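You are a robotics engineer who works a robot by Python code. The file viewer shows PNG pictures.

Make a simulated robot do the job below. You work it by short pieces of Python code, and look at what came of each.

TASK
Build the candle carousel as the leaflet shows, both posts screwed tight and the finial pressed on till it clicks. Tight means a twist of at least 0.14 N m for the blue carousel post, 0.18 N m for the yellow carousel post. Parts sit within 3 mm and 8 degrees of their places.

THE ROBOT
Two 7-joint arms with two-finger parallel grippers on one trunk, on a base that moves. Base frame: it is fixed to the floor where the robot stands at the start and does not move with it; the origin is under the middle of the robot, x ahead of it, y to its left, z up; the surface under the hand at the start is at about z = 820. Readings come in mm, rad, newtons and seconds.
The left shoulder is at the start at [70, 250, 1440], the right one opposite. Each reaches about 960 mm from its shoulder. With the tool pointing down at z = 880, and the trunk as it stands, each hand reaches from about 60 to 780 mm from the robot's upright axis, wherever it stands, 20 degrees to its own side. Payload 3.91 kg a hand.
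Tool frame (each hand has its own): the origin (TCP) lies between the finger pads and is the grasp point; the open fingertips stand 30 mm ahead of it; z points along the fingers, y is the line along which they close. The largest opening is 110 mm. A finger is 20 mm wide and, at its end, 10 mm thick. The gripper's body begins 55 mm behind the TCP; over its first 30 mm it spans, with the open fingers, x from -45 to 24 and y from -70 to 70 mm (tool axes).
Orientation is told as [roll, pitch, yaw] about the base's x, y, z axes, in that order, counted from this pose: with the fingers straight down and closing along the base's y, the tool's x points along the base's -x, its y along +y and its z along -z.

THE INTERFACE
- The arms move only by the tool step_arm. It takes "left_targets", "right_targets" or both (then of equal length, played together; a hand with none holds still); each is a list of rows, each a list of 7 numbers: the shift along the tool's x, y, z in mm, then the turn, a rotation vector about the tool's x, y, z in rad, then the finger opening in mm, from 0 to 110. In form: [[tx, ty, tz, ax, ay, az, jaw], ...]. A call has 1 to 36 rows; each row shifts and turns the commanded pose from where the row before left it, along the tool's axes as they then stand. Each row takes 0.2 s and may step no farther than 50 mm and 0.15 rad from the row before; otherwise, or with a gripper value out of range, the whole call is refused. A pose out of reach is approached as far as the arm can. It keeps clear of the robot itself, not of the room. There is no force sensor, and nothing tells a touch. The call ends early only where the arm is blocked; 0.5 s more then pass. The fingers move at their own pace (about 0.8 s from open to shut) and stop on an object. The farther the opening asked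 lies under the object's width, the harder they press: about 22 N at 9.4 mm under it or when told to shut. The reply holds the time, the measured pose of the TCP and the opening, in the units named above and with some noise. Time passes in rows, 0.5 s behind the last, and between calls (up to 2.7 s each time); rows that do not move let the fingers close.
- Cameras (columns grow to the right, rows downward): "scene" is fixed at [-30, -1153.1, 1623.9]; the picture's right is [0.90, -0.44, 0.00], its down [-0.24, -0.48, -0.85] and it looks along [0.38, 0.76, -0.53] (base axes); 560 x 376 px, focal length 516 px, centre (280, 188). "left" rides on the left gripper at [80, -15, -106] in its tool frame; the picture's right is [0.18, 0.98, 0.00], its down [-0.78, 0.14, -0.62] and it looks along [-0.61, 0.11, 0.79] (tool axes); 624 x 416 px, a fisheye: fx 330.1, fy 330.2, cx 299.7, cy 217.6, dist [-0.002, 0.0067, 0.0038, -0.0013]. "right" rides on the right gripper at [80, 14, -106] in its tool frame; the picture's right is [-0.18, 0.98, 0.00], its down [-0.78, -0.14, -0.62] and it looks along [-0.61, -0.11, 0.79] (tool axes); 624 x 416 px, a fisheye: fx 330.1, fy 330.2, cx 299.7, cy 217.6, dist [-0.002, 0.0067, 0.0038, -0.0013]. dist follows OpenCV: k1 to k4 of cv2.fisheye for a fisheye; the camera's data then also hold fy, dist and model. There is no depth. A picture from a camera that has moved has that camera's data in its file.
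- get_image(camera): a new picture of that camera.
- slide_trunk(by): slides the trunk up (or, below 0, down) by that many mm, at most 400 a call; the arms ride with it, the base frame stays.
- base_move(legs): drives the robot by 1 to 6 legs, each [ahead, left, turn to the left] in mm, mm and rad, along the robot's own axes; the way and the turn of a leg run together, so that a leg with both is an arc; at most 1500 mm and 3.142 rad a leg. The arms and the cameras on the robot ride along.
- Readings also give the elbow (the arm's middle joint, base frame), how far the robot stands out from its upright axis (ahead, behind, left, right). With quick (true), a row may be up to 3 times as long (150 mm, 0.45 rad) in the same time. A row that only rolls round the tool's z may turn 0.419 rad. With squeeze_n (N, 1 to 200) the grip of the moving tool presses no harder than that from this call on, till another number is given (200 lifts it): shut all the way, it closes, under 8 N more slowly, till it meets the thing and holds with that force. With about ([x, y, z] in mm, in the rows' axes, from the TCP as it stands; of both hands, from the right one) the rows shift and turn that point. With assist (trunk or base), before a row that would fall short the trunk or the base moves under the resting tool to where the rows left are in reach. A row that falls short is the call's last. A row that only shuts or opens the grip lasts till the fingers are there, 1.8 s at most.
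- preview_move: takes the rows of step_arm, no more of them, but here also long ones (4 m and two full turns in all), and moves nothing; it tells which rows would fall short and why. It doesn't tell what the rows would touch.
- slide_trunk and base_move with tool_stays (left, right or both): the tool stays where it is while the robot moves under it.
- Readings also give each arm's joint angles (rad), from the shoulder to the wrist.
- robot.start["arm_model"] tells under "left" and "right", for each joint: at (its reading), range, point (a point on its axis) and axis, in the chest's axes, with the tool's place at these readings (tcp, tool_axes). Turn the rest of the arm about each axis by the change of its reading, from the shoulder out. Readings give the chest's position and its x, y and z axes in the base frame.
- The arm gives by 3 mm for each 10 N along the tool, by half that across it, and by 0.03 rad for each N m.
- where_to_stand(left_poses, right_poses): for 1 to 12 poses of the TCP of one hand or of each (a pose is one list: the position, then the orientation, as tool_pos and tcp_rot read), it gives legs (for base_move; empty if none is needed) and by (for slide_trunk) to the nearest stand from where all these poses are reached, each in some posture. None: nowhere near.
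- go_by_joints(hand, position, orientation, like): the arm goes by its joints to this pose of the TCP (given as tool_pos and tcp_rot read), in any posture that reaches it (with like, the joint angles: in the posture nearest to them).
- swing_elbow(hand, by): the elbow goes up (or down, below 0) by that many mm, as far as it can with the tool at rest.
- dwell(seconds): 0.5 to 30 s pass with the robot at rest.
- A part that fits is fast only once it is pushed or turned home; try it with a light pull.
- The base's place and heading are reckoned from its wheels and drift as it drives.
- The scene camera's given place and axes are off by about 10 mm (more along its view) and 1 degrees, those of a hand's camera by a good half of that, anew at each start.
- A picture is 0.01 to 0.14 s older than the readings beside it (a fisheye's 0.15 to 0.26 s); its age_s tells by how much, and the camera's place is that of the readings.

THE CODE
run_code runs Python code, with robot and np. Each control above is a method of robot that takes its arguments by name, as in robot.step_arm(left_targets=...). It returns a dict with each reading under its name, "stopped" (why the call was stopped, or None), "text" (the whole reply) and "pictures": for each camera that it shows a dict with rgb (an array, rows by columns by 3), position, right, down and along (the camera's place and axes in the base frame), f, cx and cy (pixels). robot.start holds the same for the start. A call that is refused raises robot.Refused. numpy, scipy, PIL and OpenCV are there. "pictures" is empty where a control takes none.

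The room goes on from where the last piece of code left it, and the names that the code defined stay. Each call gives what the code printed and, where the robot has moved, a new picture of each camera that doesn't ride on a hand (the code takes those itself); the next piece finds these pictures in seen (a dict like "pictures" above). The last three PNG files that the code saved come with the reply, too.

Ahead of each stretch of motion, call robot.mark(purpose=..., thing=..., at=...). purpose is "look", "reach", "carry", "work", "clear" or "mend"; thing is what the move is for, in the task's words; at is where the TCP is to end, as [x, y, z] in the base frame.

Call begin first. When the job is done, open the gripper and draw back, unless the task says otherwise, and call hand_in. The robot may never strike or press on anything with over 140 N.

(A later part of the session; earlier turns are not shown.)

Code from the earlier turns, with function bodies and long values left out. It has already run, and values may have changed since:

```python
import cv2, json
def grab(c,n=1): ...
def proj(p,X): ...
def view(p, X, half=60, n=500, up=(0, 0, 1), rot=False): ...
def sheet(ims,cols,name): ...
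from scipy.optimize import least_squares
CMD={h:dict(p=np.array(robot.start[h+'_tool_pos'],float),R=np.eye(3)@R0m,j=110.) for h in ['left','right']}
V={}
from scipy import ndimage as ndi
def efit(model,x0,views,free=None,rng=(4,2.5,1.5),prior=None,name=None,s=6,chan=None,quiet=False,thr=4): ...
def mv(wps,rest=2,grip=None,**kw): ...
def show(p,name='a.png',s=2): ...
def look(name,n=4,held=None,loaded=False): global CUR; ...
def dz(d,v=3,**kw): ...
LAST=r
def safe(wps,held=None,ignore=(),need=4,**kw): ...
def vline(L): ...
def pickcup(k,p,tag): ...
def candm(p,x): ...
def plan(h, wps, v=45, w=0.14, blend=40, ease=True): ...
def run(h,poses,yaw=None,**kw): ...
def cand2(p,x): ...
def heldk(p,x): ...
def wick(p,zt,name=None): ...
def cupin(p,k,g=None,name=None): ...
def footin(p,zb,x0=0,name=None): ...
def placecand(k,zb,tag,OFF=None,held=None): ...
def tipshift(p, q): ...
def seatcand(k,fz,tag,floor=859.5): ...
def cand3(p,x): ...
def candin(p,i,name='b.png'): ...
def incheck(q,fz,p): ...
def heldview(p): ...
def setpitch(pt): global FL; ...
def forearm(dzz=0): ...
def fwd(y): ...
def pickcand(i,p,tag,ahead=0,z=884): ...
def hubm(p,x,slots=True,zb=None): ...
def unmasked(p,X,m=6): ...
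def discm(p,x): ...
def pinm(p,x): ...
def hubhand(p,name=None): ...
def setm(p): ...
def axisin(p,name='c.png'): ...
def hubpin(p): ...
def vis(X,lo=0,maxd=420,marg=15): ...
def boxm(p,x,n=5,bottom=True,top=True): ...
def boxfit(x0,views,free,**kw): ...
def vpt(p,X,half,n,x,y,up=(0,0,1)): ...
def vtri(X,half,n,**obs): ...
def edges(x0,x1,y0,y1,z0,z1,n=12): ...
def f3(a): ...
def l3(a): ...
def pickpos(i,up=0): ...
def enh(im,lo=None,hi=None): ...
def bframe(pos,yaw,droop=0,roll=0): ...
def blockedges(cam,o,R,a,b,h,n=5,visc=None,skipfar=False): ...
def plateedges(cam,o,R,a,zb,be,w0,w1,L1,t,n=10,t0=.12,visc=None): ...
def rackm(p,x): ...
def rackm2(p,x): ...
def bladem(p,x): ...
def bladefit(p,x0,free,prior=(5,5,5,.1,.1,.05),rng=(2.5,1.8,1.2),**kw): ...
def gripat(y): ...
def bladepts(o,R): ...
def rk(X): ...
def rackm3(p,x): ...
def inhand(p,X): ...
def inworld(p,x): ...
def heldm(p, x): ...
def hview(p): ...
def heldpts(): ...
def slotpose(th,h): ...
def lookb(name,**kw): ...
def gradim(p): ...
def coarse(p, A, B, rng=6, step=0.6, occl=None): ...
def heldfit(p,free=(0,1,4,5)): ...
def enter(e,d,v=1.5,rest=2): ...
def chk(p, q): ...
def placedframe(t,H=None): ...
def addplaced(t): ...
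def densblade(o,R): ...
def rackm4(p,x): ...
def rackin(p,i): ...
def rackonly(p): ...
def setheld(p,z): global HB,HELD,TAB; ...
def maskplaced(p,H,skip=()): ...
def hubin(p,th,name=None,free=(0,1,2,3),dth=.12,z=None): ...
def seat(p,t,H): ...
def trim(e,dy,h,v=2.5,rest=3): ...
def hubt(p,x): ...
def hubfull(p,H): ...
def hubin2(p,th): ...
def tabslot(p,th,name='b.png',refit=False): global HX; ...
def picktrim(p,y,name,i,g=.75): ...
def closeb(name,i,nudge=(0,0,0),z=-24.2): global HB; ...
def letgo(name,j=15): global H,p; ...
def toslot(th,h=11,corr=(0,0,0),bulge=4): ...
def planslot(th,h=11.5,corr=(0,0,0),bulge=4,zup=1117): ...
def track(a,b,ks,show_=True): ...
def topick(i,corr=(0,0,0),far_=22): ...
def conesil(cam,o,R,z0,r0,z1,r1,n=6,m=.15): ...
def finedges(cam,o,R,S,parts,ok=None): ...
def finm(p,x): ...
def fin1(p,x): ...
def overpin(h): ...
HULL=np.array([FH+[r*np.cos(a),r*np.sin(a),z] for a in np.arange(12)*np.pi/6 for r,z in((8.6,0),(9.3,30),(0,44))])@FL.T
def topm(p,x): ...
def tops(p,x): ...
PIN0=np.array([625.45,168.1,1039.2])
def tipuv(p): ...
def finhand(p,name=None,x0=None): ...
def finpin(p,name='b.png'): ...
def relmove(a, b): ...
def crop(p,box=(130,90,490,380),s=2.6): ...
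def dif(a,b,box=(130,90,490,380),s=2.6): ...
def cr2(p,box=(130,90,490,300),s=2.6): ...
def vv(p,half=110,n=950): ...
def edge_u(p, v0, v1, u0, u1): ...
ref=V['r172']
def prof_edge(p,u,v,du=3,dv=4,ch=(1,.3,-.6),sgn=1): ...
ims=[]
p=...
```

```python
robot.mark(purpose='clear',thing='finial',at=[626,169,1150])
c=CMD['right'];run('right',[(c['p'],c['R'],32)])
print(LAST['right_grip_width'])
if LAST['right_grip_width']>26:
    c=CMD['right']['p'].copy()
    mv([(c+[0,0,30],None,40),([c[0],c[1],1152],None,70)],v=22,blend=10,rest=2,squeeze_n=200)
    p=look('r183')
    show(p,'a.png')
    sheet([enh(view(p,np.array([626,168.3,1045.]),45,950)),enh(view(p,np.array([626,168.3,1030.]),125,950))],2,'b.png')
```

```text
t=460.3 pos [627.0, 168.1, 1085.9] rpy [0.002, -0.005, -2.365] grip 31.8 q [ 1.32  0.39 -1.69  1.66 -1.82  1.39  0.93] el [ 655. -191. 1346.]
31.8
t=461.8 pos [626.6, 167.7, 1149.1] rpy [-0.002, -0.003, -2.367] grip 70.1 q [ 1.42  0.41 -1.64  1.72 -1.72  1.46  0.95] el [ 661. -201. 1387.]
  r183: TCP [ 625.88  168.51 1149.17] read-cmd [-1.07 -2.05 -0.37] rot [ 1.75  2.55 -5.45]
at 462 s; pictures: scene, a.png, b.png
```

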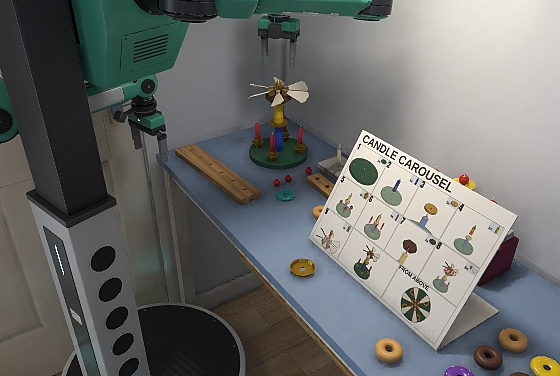

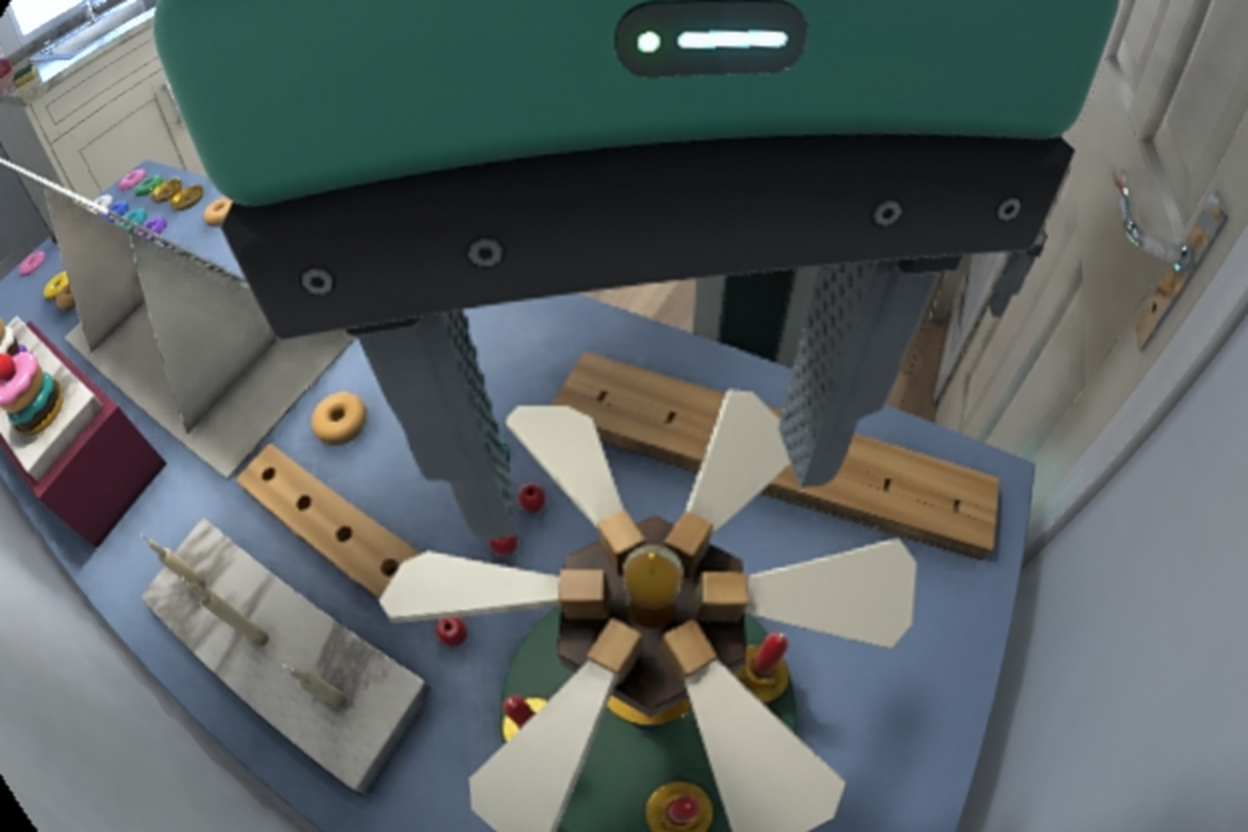

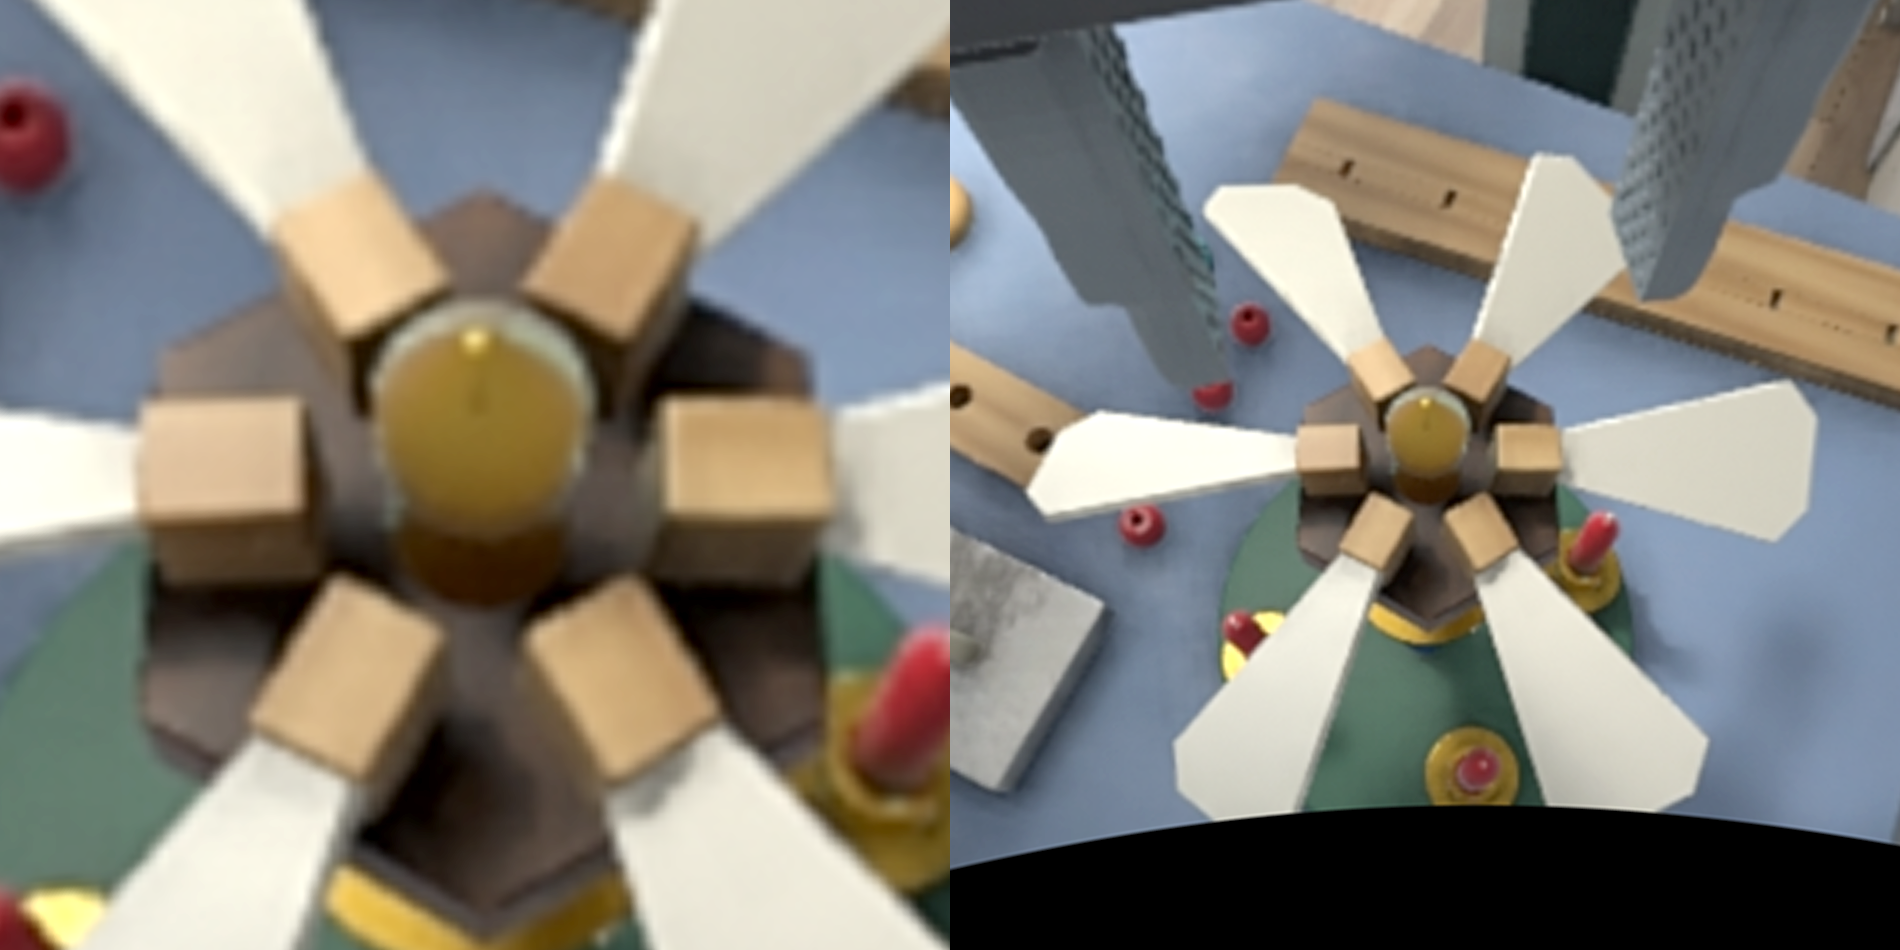

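```python
def spot(p,u,v,h=6):
    u0,v0=int(u)-h,int(v)-h;w=p['rgbf'][v0:v0+2*h+1,u0:u0+2*h+1];g=w[...,0]+w[...,1]-1.2*w[...,2];g=ndi.gaussian_filter(g,.7);m=np.maximum(g-(g.max()*.8+np.median(g)*.2),0);yy,xx=np.mgrid[:2*h+1,:2*h+1]
    return np.array([u0+(m*xx).sum()/m.sum(),v0+(m*yy).sum()/m.sum()])
off={}
for n in('r182','r183','r168'):
    p=V[n];s,d=coarse(p,*tops(p,np.zeros(3)),rng=4,step=.4);off[n]=efit(tops,np.r_[d,0],[p],rng=(2,1.5,1.2),thr=2,prior=[3,3,1],quiet=True);print(n,off[n])
g=proj(V['r183'],PIN0+off['r183']+[0,0,32.5]);uv={'r183':spot(V['r183'],*g),'r182':tipuv(V['r182']),'r168':tipuv(V['r168'])};print(g,uv,PIN0)
for pair in(('r182','r183'),('r168','r183')):
    so=least_squares(lambda X:np.concatenate([proj(V[n],X+off[n])-uv[n] for n in pair]),PIN0+[0,0,32.]);print(pair,'tip - pin tip',so.x-PIN0,so.fun.round(2))
sc=grab('scene',6);lf=grab('left',4)
sheet([crop(sc,235,60,325,180,8,step=20,gam=.75),crop(sc,330,170,490,335,6,step=40,gam=.9)[:960,:720]],2,'a.png')
show(lf,'b.png')
```

```text
r182 [-0.72 -0.36 -0.53]
r183 [-1.04 -0.25  0.3 ]
r168 [-0.91 -0.99 -0.06]
[297.  137.8] {'r183': array([297.88, 137.64]), 'r182': array([297.95, 199.41]), 'r168': array([297.92, 203.71])} [ 625.45  168.1  1039.2 ]
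('r182', 'r183') tip - pin tip [ 1.02  0.06 34.17] [ 0.06 -0.   -0.08  0.  ]
('r168', 'r183') tip - pin tip [ 0.99  0.01 34.06] [ 0.03 -0.   -0.04  0.  ]
at 462 s; pictures: a.png, b.png
```

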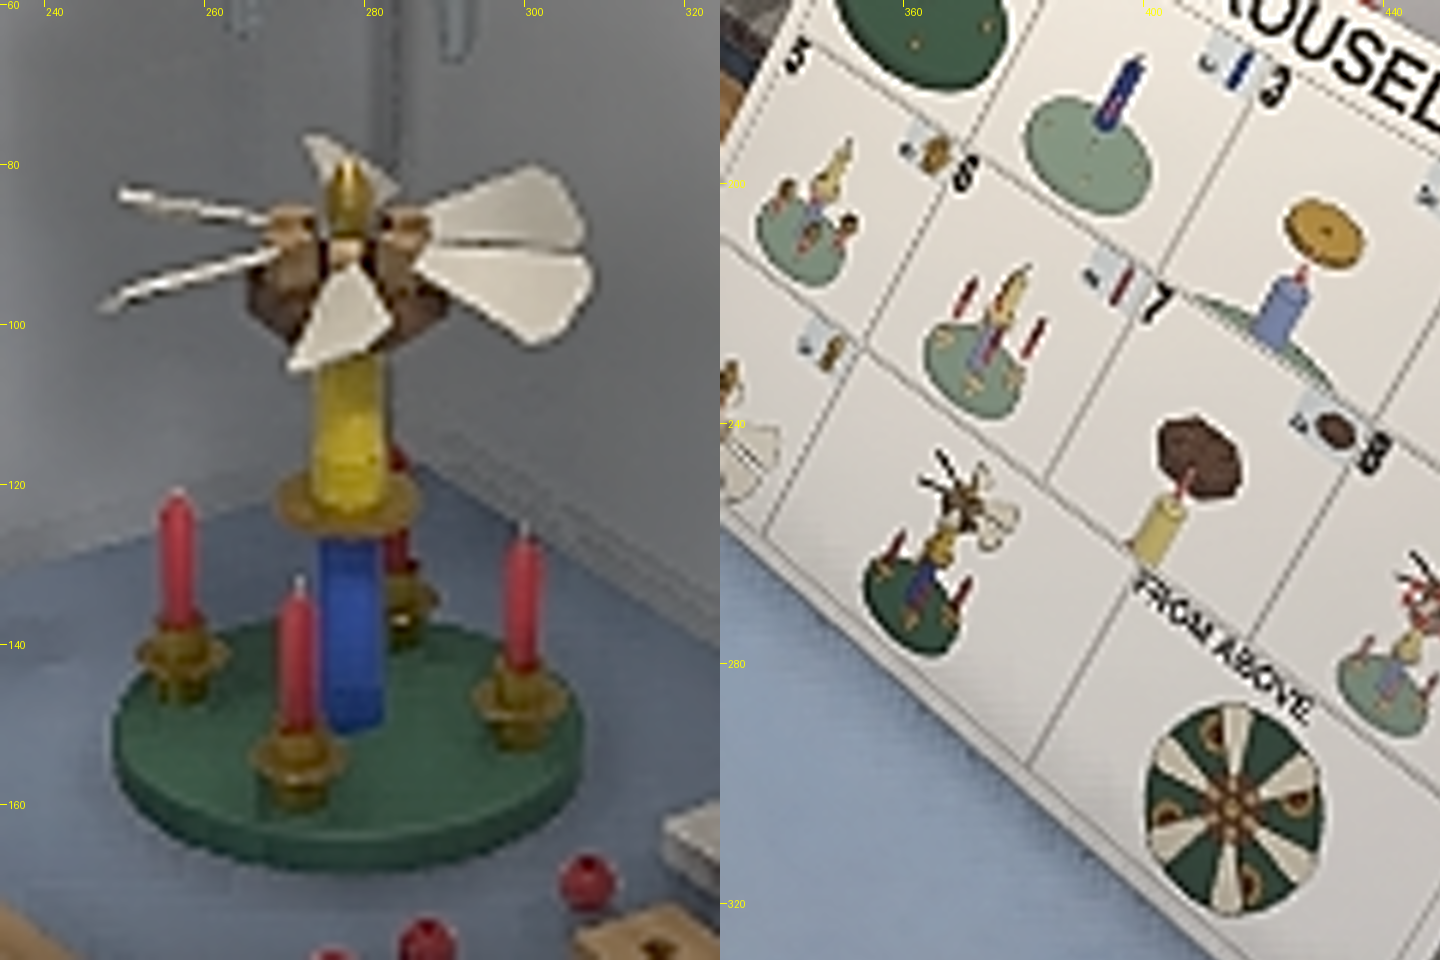

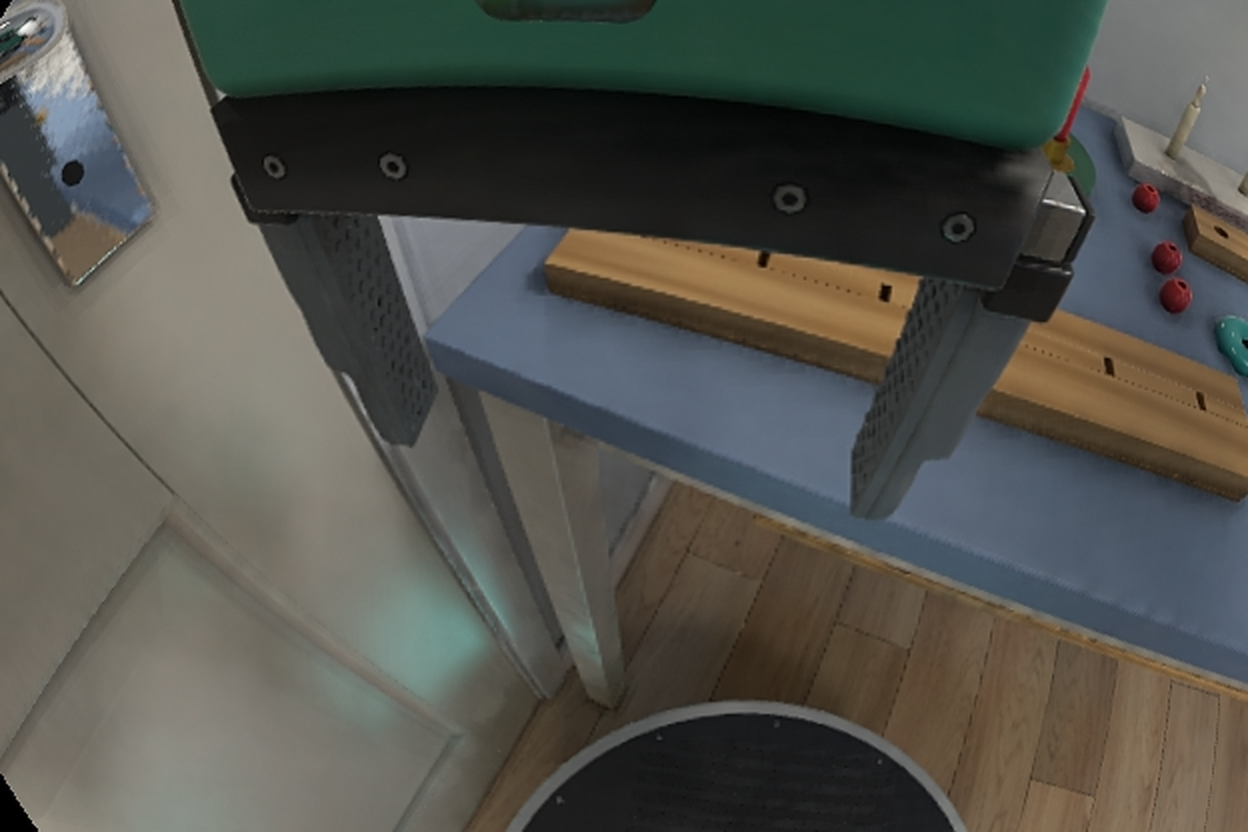

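```python
ex=np.array([np.cos(-2.36),np.sin(-2.36),0]);ey=np.array([-ex[1],ex[0],0])
def ortho(p,o,z,half=16,n=640):
    s=(np.arange(n)+.5)/n*2*half-half
    X=np.array([626,168.3,z])+o+(-s[:,None,None])*ex+(-s[None,:,None])*ey
    uv=proj(p,X.reshape(-1,3)).reshape(n,n,2).astype(np.float32)
    im=cv2.remap(p['rgbf'].astype(np.float32),uv[...,0],uv[...,1],cv2.INTER_CUBIC)
    im=(255*np.clip(im/np.percentile(im,99),0,1)**.5).astype(np.uint8).copy()
    for r in(3.4,8.4): 
        for a in np.arange(0,360,10): cv2.circle(im,(int(n/2+r*n/2/half*np.cos(np.radians(a))),int(n/2+r*n/2/half*np.sin(np.radians(a)))),1,(255,0,255),-1)
    return im
for n in('r171','r158','r154'):
    p=V[n]
    try:
        s,d=coarse(p,*tops(p,np.zeros(3)),rng=5,step=.4);off[n]=efit(tops,np.r_[d,0],[p],rng=(2,1.5,1.2),thr=2,prior=[3,3,1],quiet=True);print(n,off[n],p['P'])
    except Exception as e: print(n,e)
sheet([ortho(V[n],off[n],1027.5) for n in('r171','r158','r154','r168','r182','r183') if n in off],3,'a.png')
```

```text
r171 [-0.87 -0.31  0.33] [ 625.97  169.15 1104.24]
r158 [-4.16 -2.4   0.04] [ 627.23  168.44 1112.24]
r154 [-2.36 -5.02 -0.01] [ 607.69  167.68 1092.55]
at 462 s; pictures: a.png
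```

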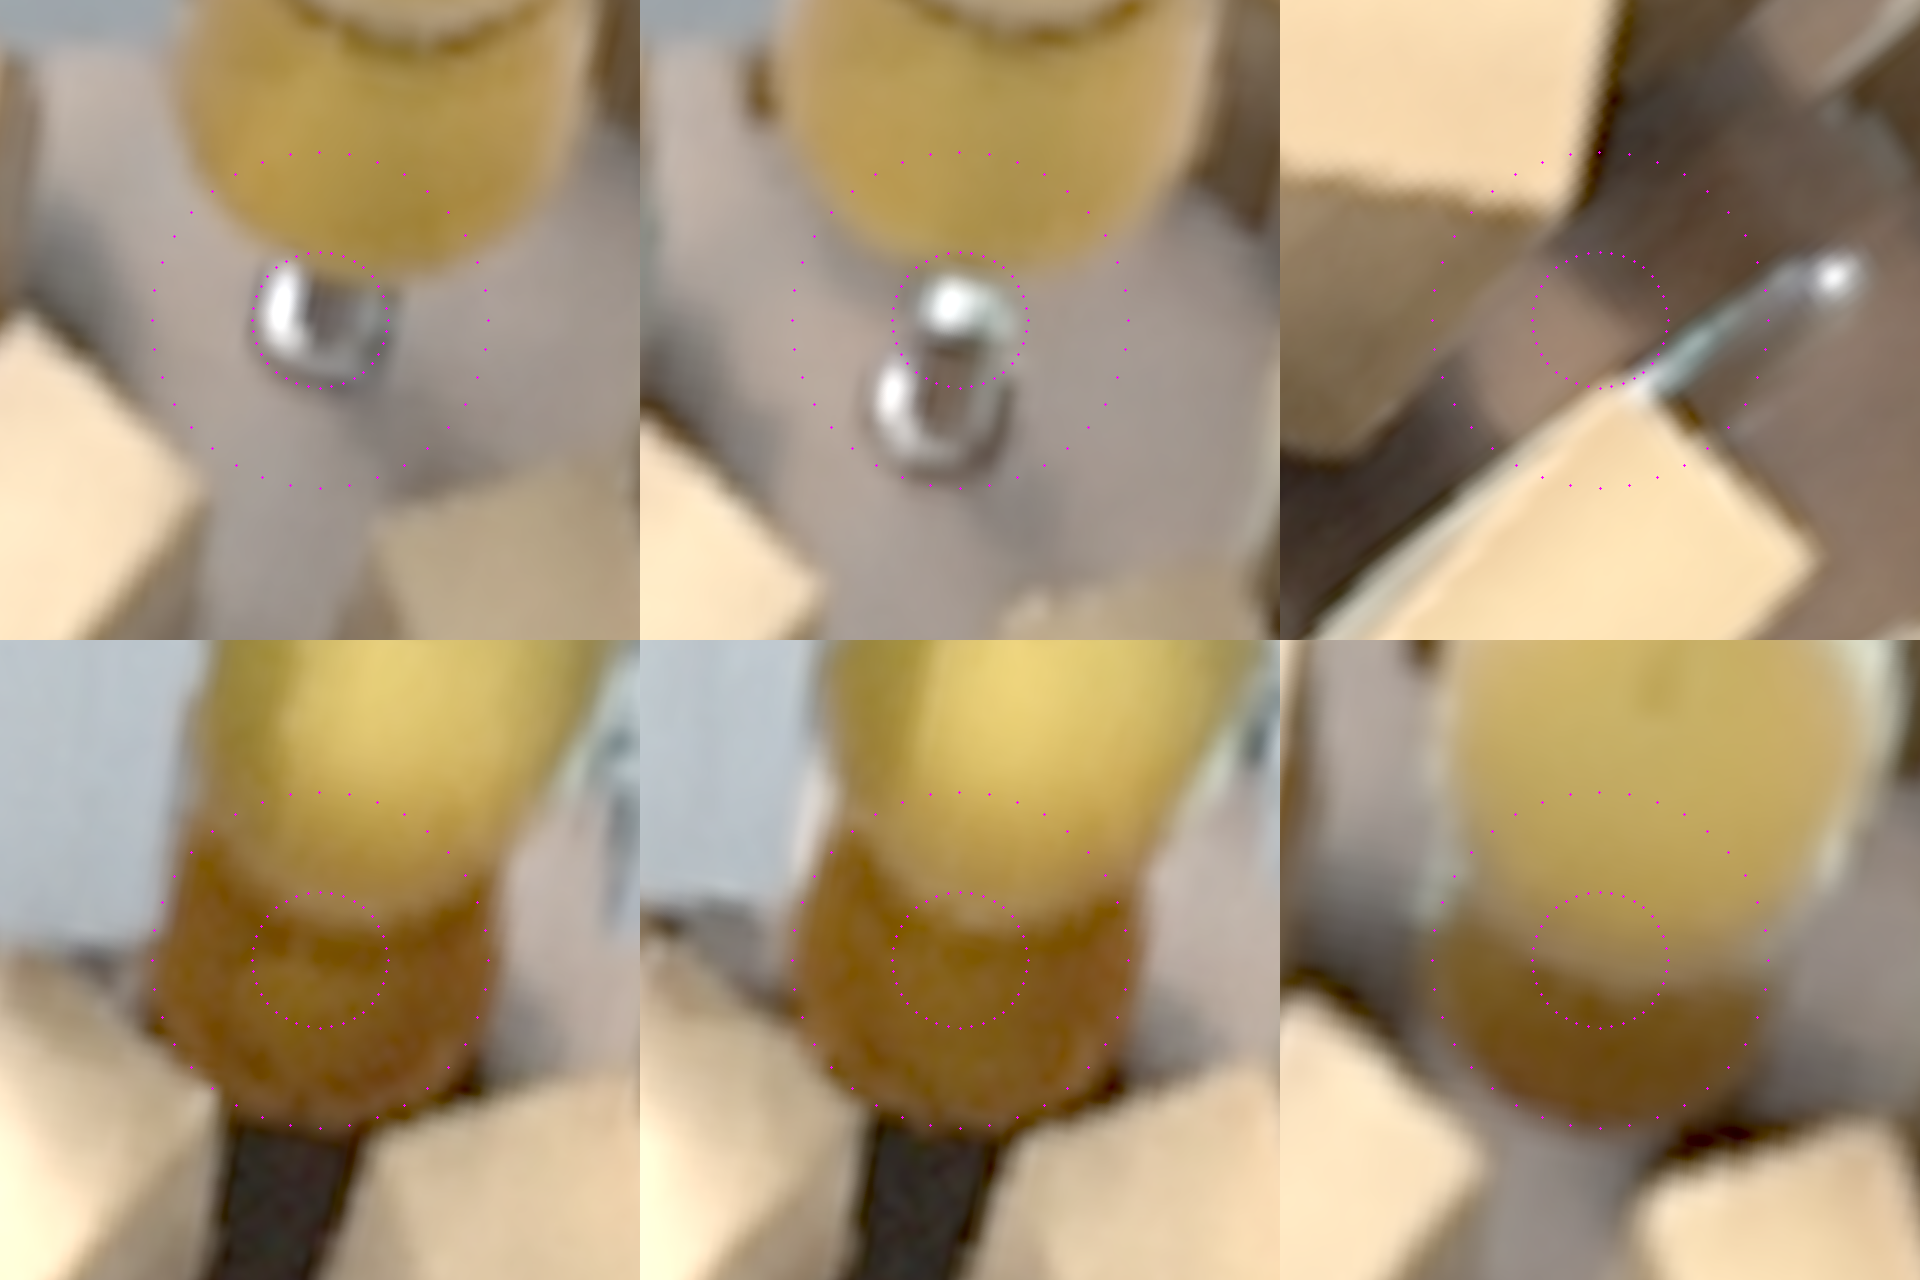

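```python
wps=[([545,45,1165],None,110)]
try: print(safe(wps))
except Exception as e: print('safe:',e)
```

```text
clearances {}
t=463.4 pos [543.3, 44.0, 1164.2] rpy [-0.003, 0.0, -2.368] grip 109.8 q [ 1.43  0.69 -1.67  2.2  -1.77  1.48  1.15] el [ 650. -308. 1391.]
{'stopped': None, 'text': "t: 463.4\nleft_tool_pos: [230.5, 198.0, 932.5]\nleft_tcp_rot: [0.001, 0.002, 0.401]\nleft_grip_width: 109.8\nleft_joint angles: [-0.7, -0.133, -0.274, 2.281, -0.276, -1.616, 0.119]\nleft_elbow: [-128.4, 100.0, 1125.5]\nright_tool_pos: [543.3, 44.0, 1164.2]\nright_tcp_rot: [-0.003, 0.0, -2.368]\nright_grip_width: 109.8\nright_joint angles: [1.429, 0.688, -1.674, 2.201, -1.775, 1.478, 1.154]\nright_elbow: [650.1, -308.4, 1390.7]\nright joints allow a turn about the tool's z of: [1.92, -4.189]\ntrunk travel left (down, up): [-875.0, 65.0]\nrobot x, y, heading: [104.4, -10.1, 0.4]\nstands out: [531.0, 290.0, 316.0, 561.0]\nchest position: [105.3, -10.0, 1440.1]\nchest axes: [[0.9203, 0.3912, -0.0019], [-0.3912, 0.9203, 0.0006], [0.002, 0.0002, 1.0]]", 't': 463.4, 'left_tool_pos': [230.5, 198.0, 932.5], 'left_tcp_rot': [0.001, 0.002, 0.401], 'left_grip_width': 109.8, 'left_joint angles': [-0.7, -0.133, -0.274, 2.281, -0.276, -1.616, 0.119], 'left_elbow': [-128.4, 100.0, 1125.5], 'right_tool_pos': [543.3, 44.0, 1164.2], 'right_tcp_rot': [-0.003, 0.0, -2.368], 'right_grip_width': 109.8, 'right_joint angles': [1.429, 0.688, -1.674, 2.201, -1.775, 1.478, 1.154], 'right_elbow': [650.1, -308.4, 1390.7], "right joints allow a turn about the tool's z of": [1.92, -4.189], 'trunk travel left (down, up)': [-875.0, 65.0], 'robot x, y, heading': [104.4, -10.1, 0.4], 'stands out': [531.0, 290.0, 316.0, 561.0], 'chest position': [105.3, -10.0, 1440.1], 'chest axes': [[0.9203, 0.3912, -0.0019], [-0.3912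, 0.9203, 0.0006], [0.002, 0.0002, 1.0]], 'pictures': {}}
at 463 s; pictures: scene
```

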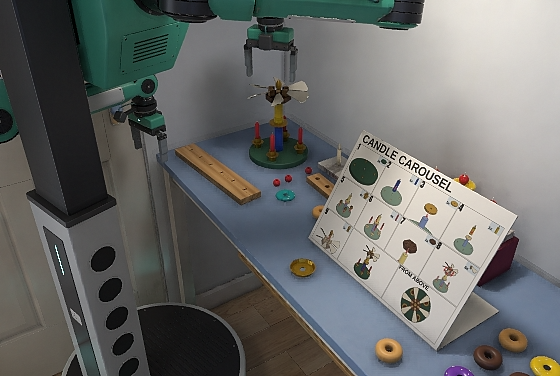

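```python
sc2=grab('scene',6);rt=grab('right',4)
s0=robot.start['pictures']['scene']
sheet([crop(sc2,235,60,325,180,8,step=20,gam=.7),crop(sc,235,60,325,180,8,step=20,gam=.7)],2,'a.png')
sheet([crop(s0,150,110,560,376,2,step=100,gam=.8),crop(sc2,150,110,560,376,2,step=100,gam=.8)],2,'b.png')
show(rt,'c.png')
```

```text
at 463 s; pictures: a.png, b.png, c.png
```

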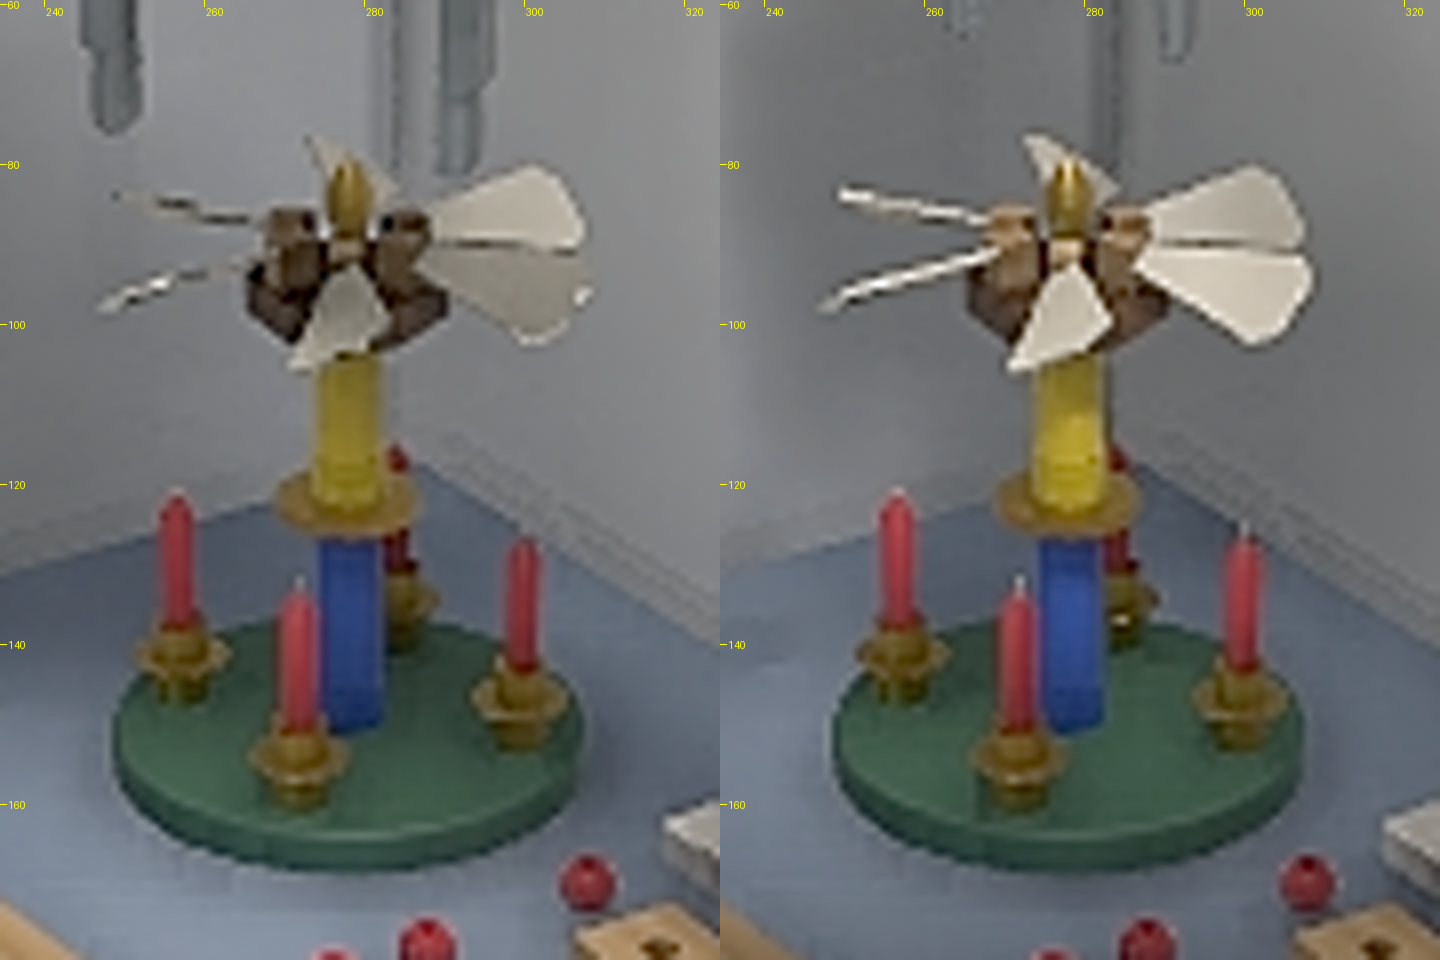

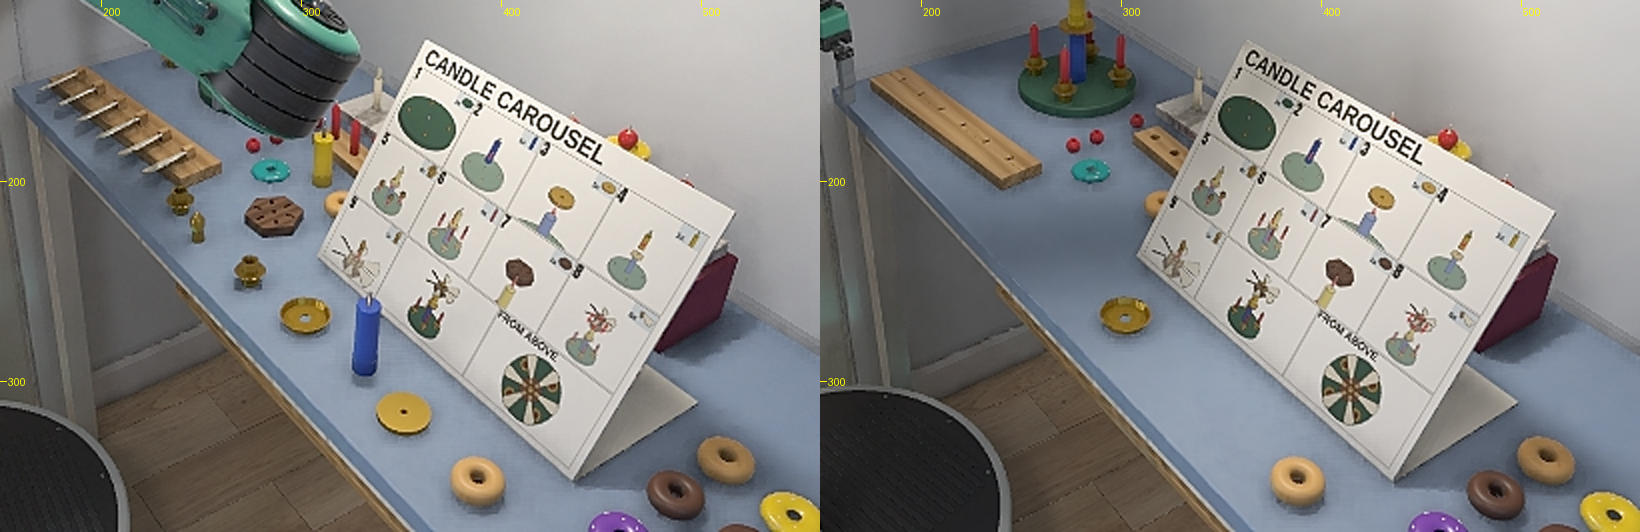

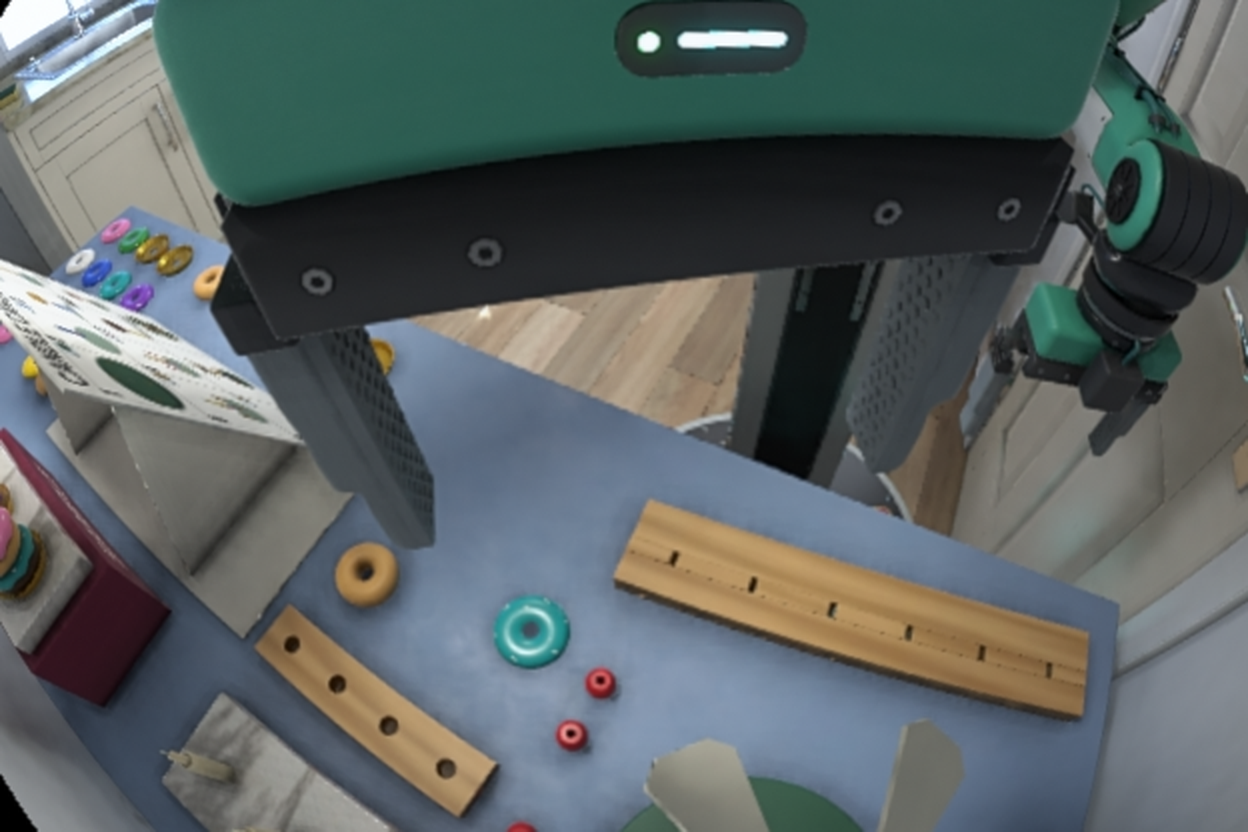

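Request:
hand_in()

```text
Handed in.
```

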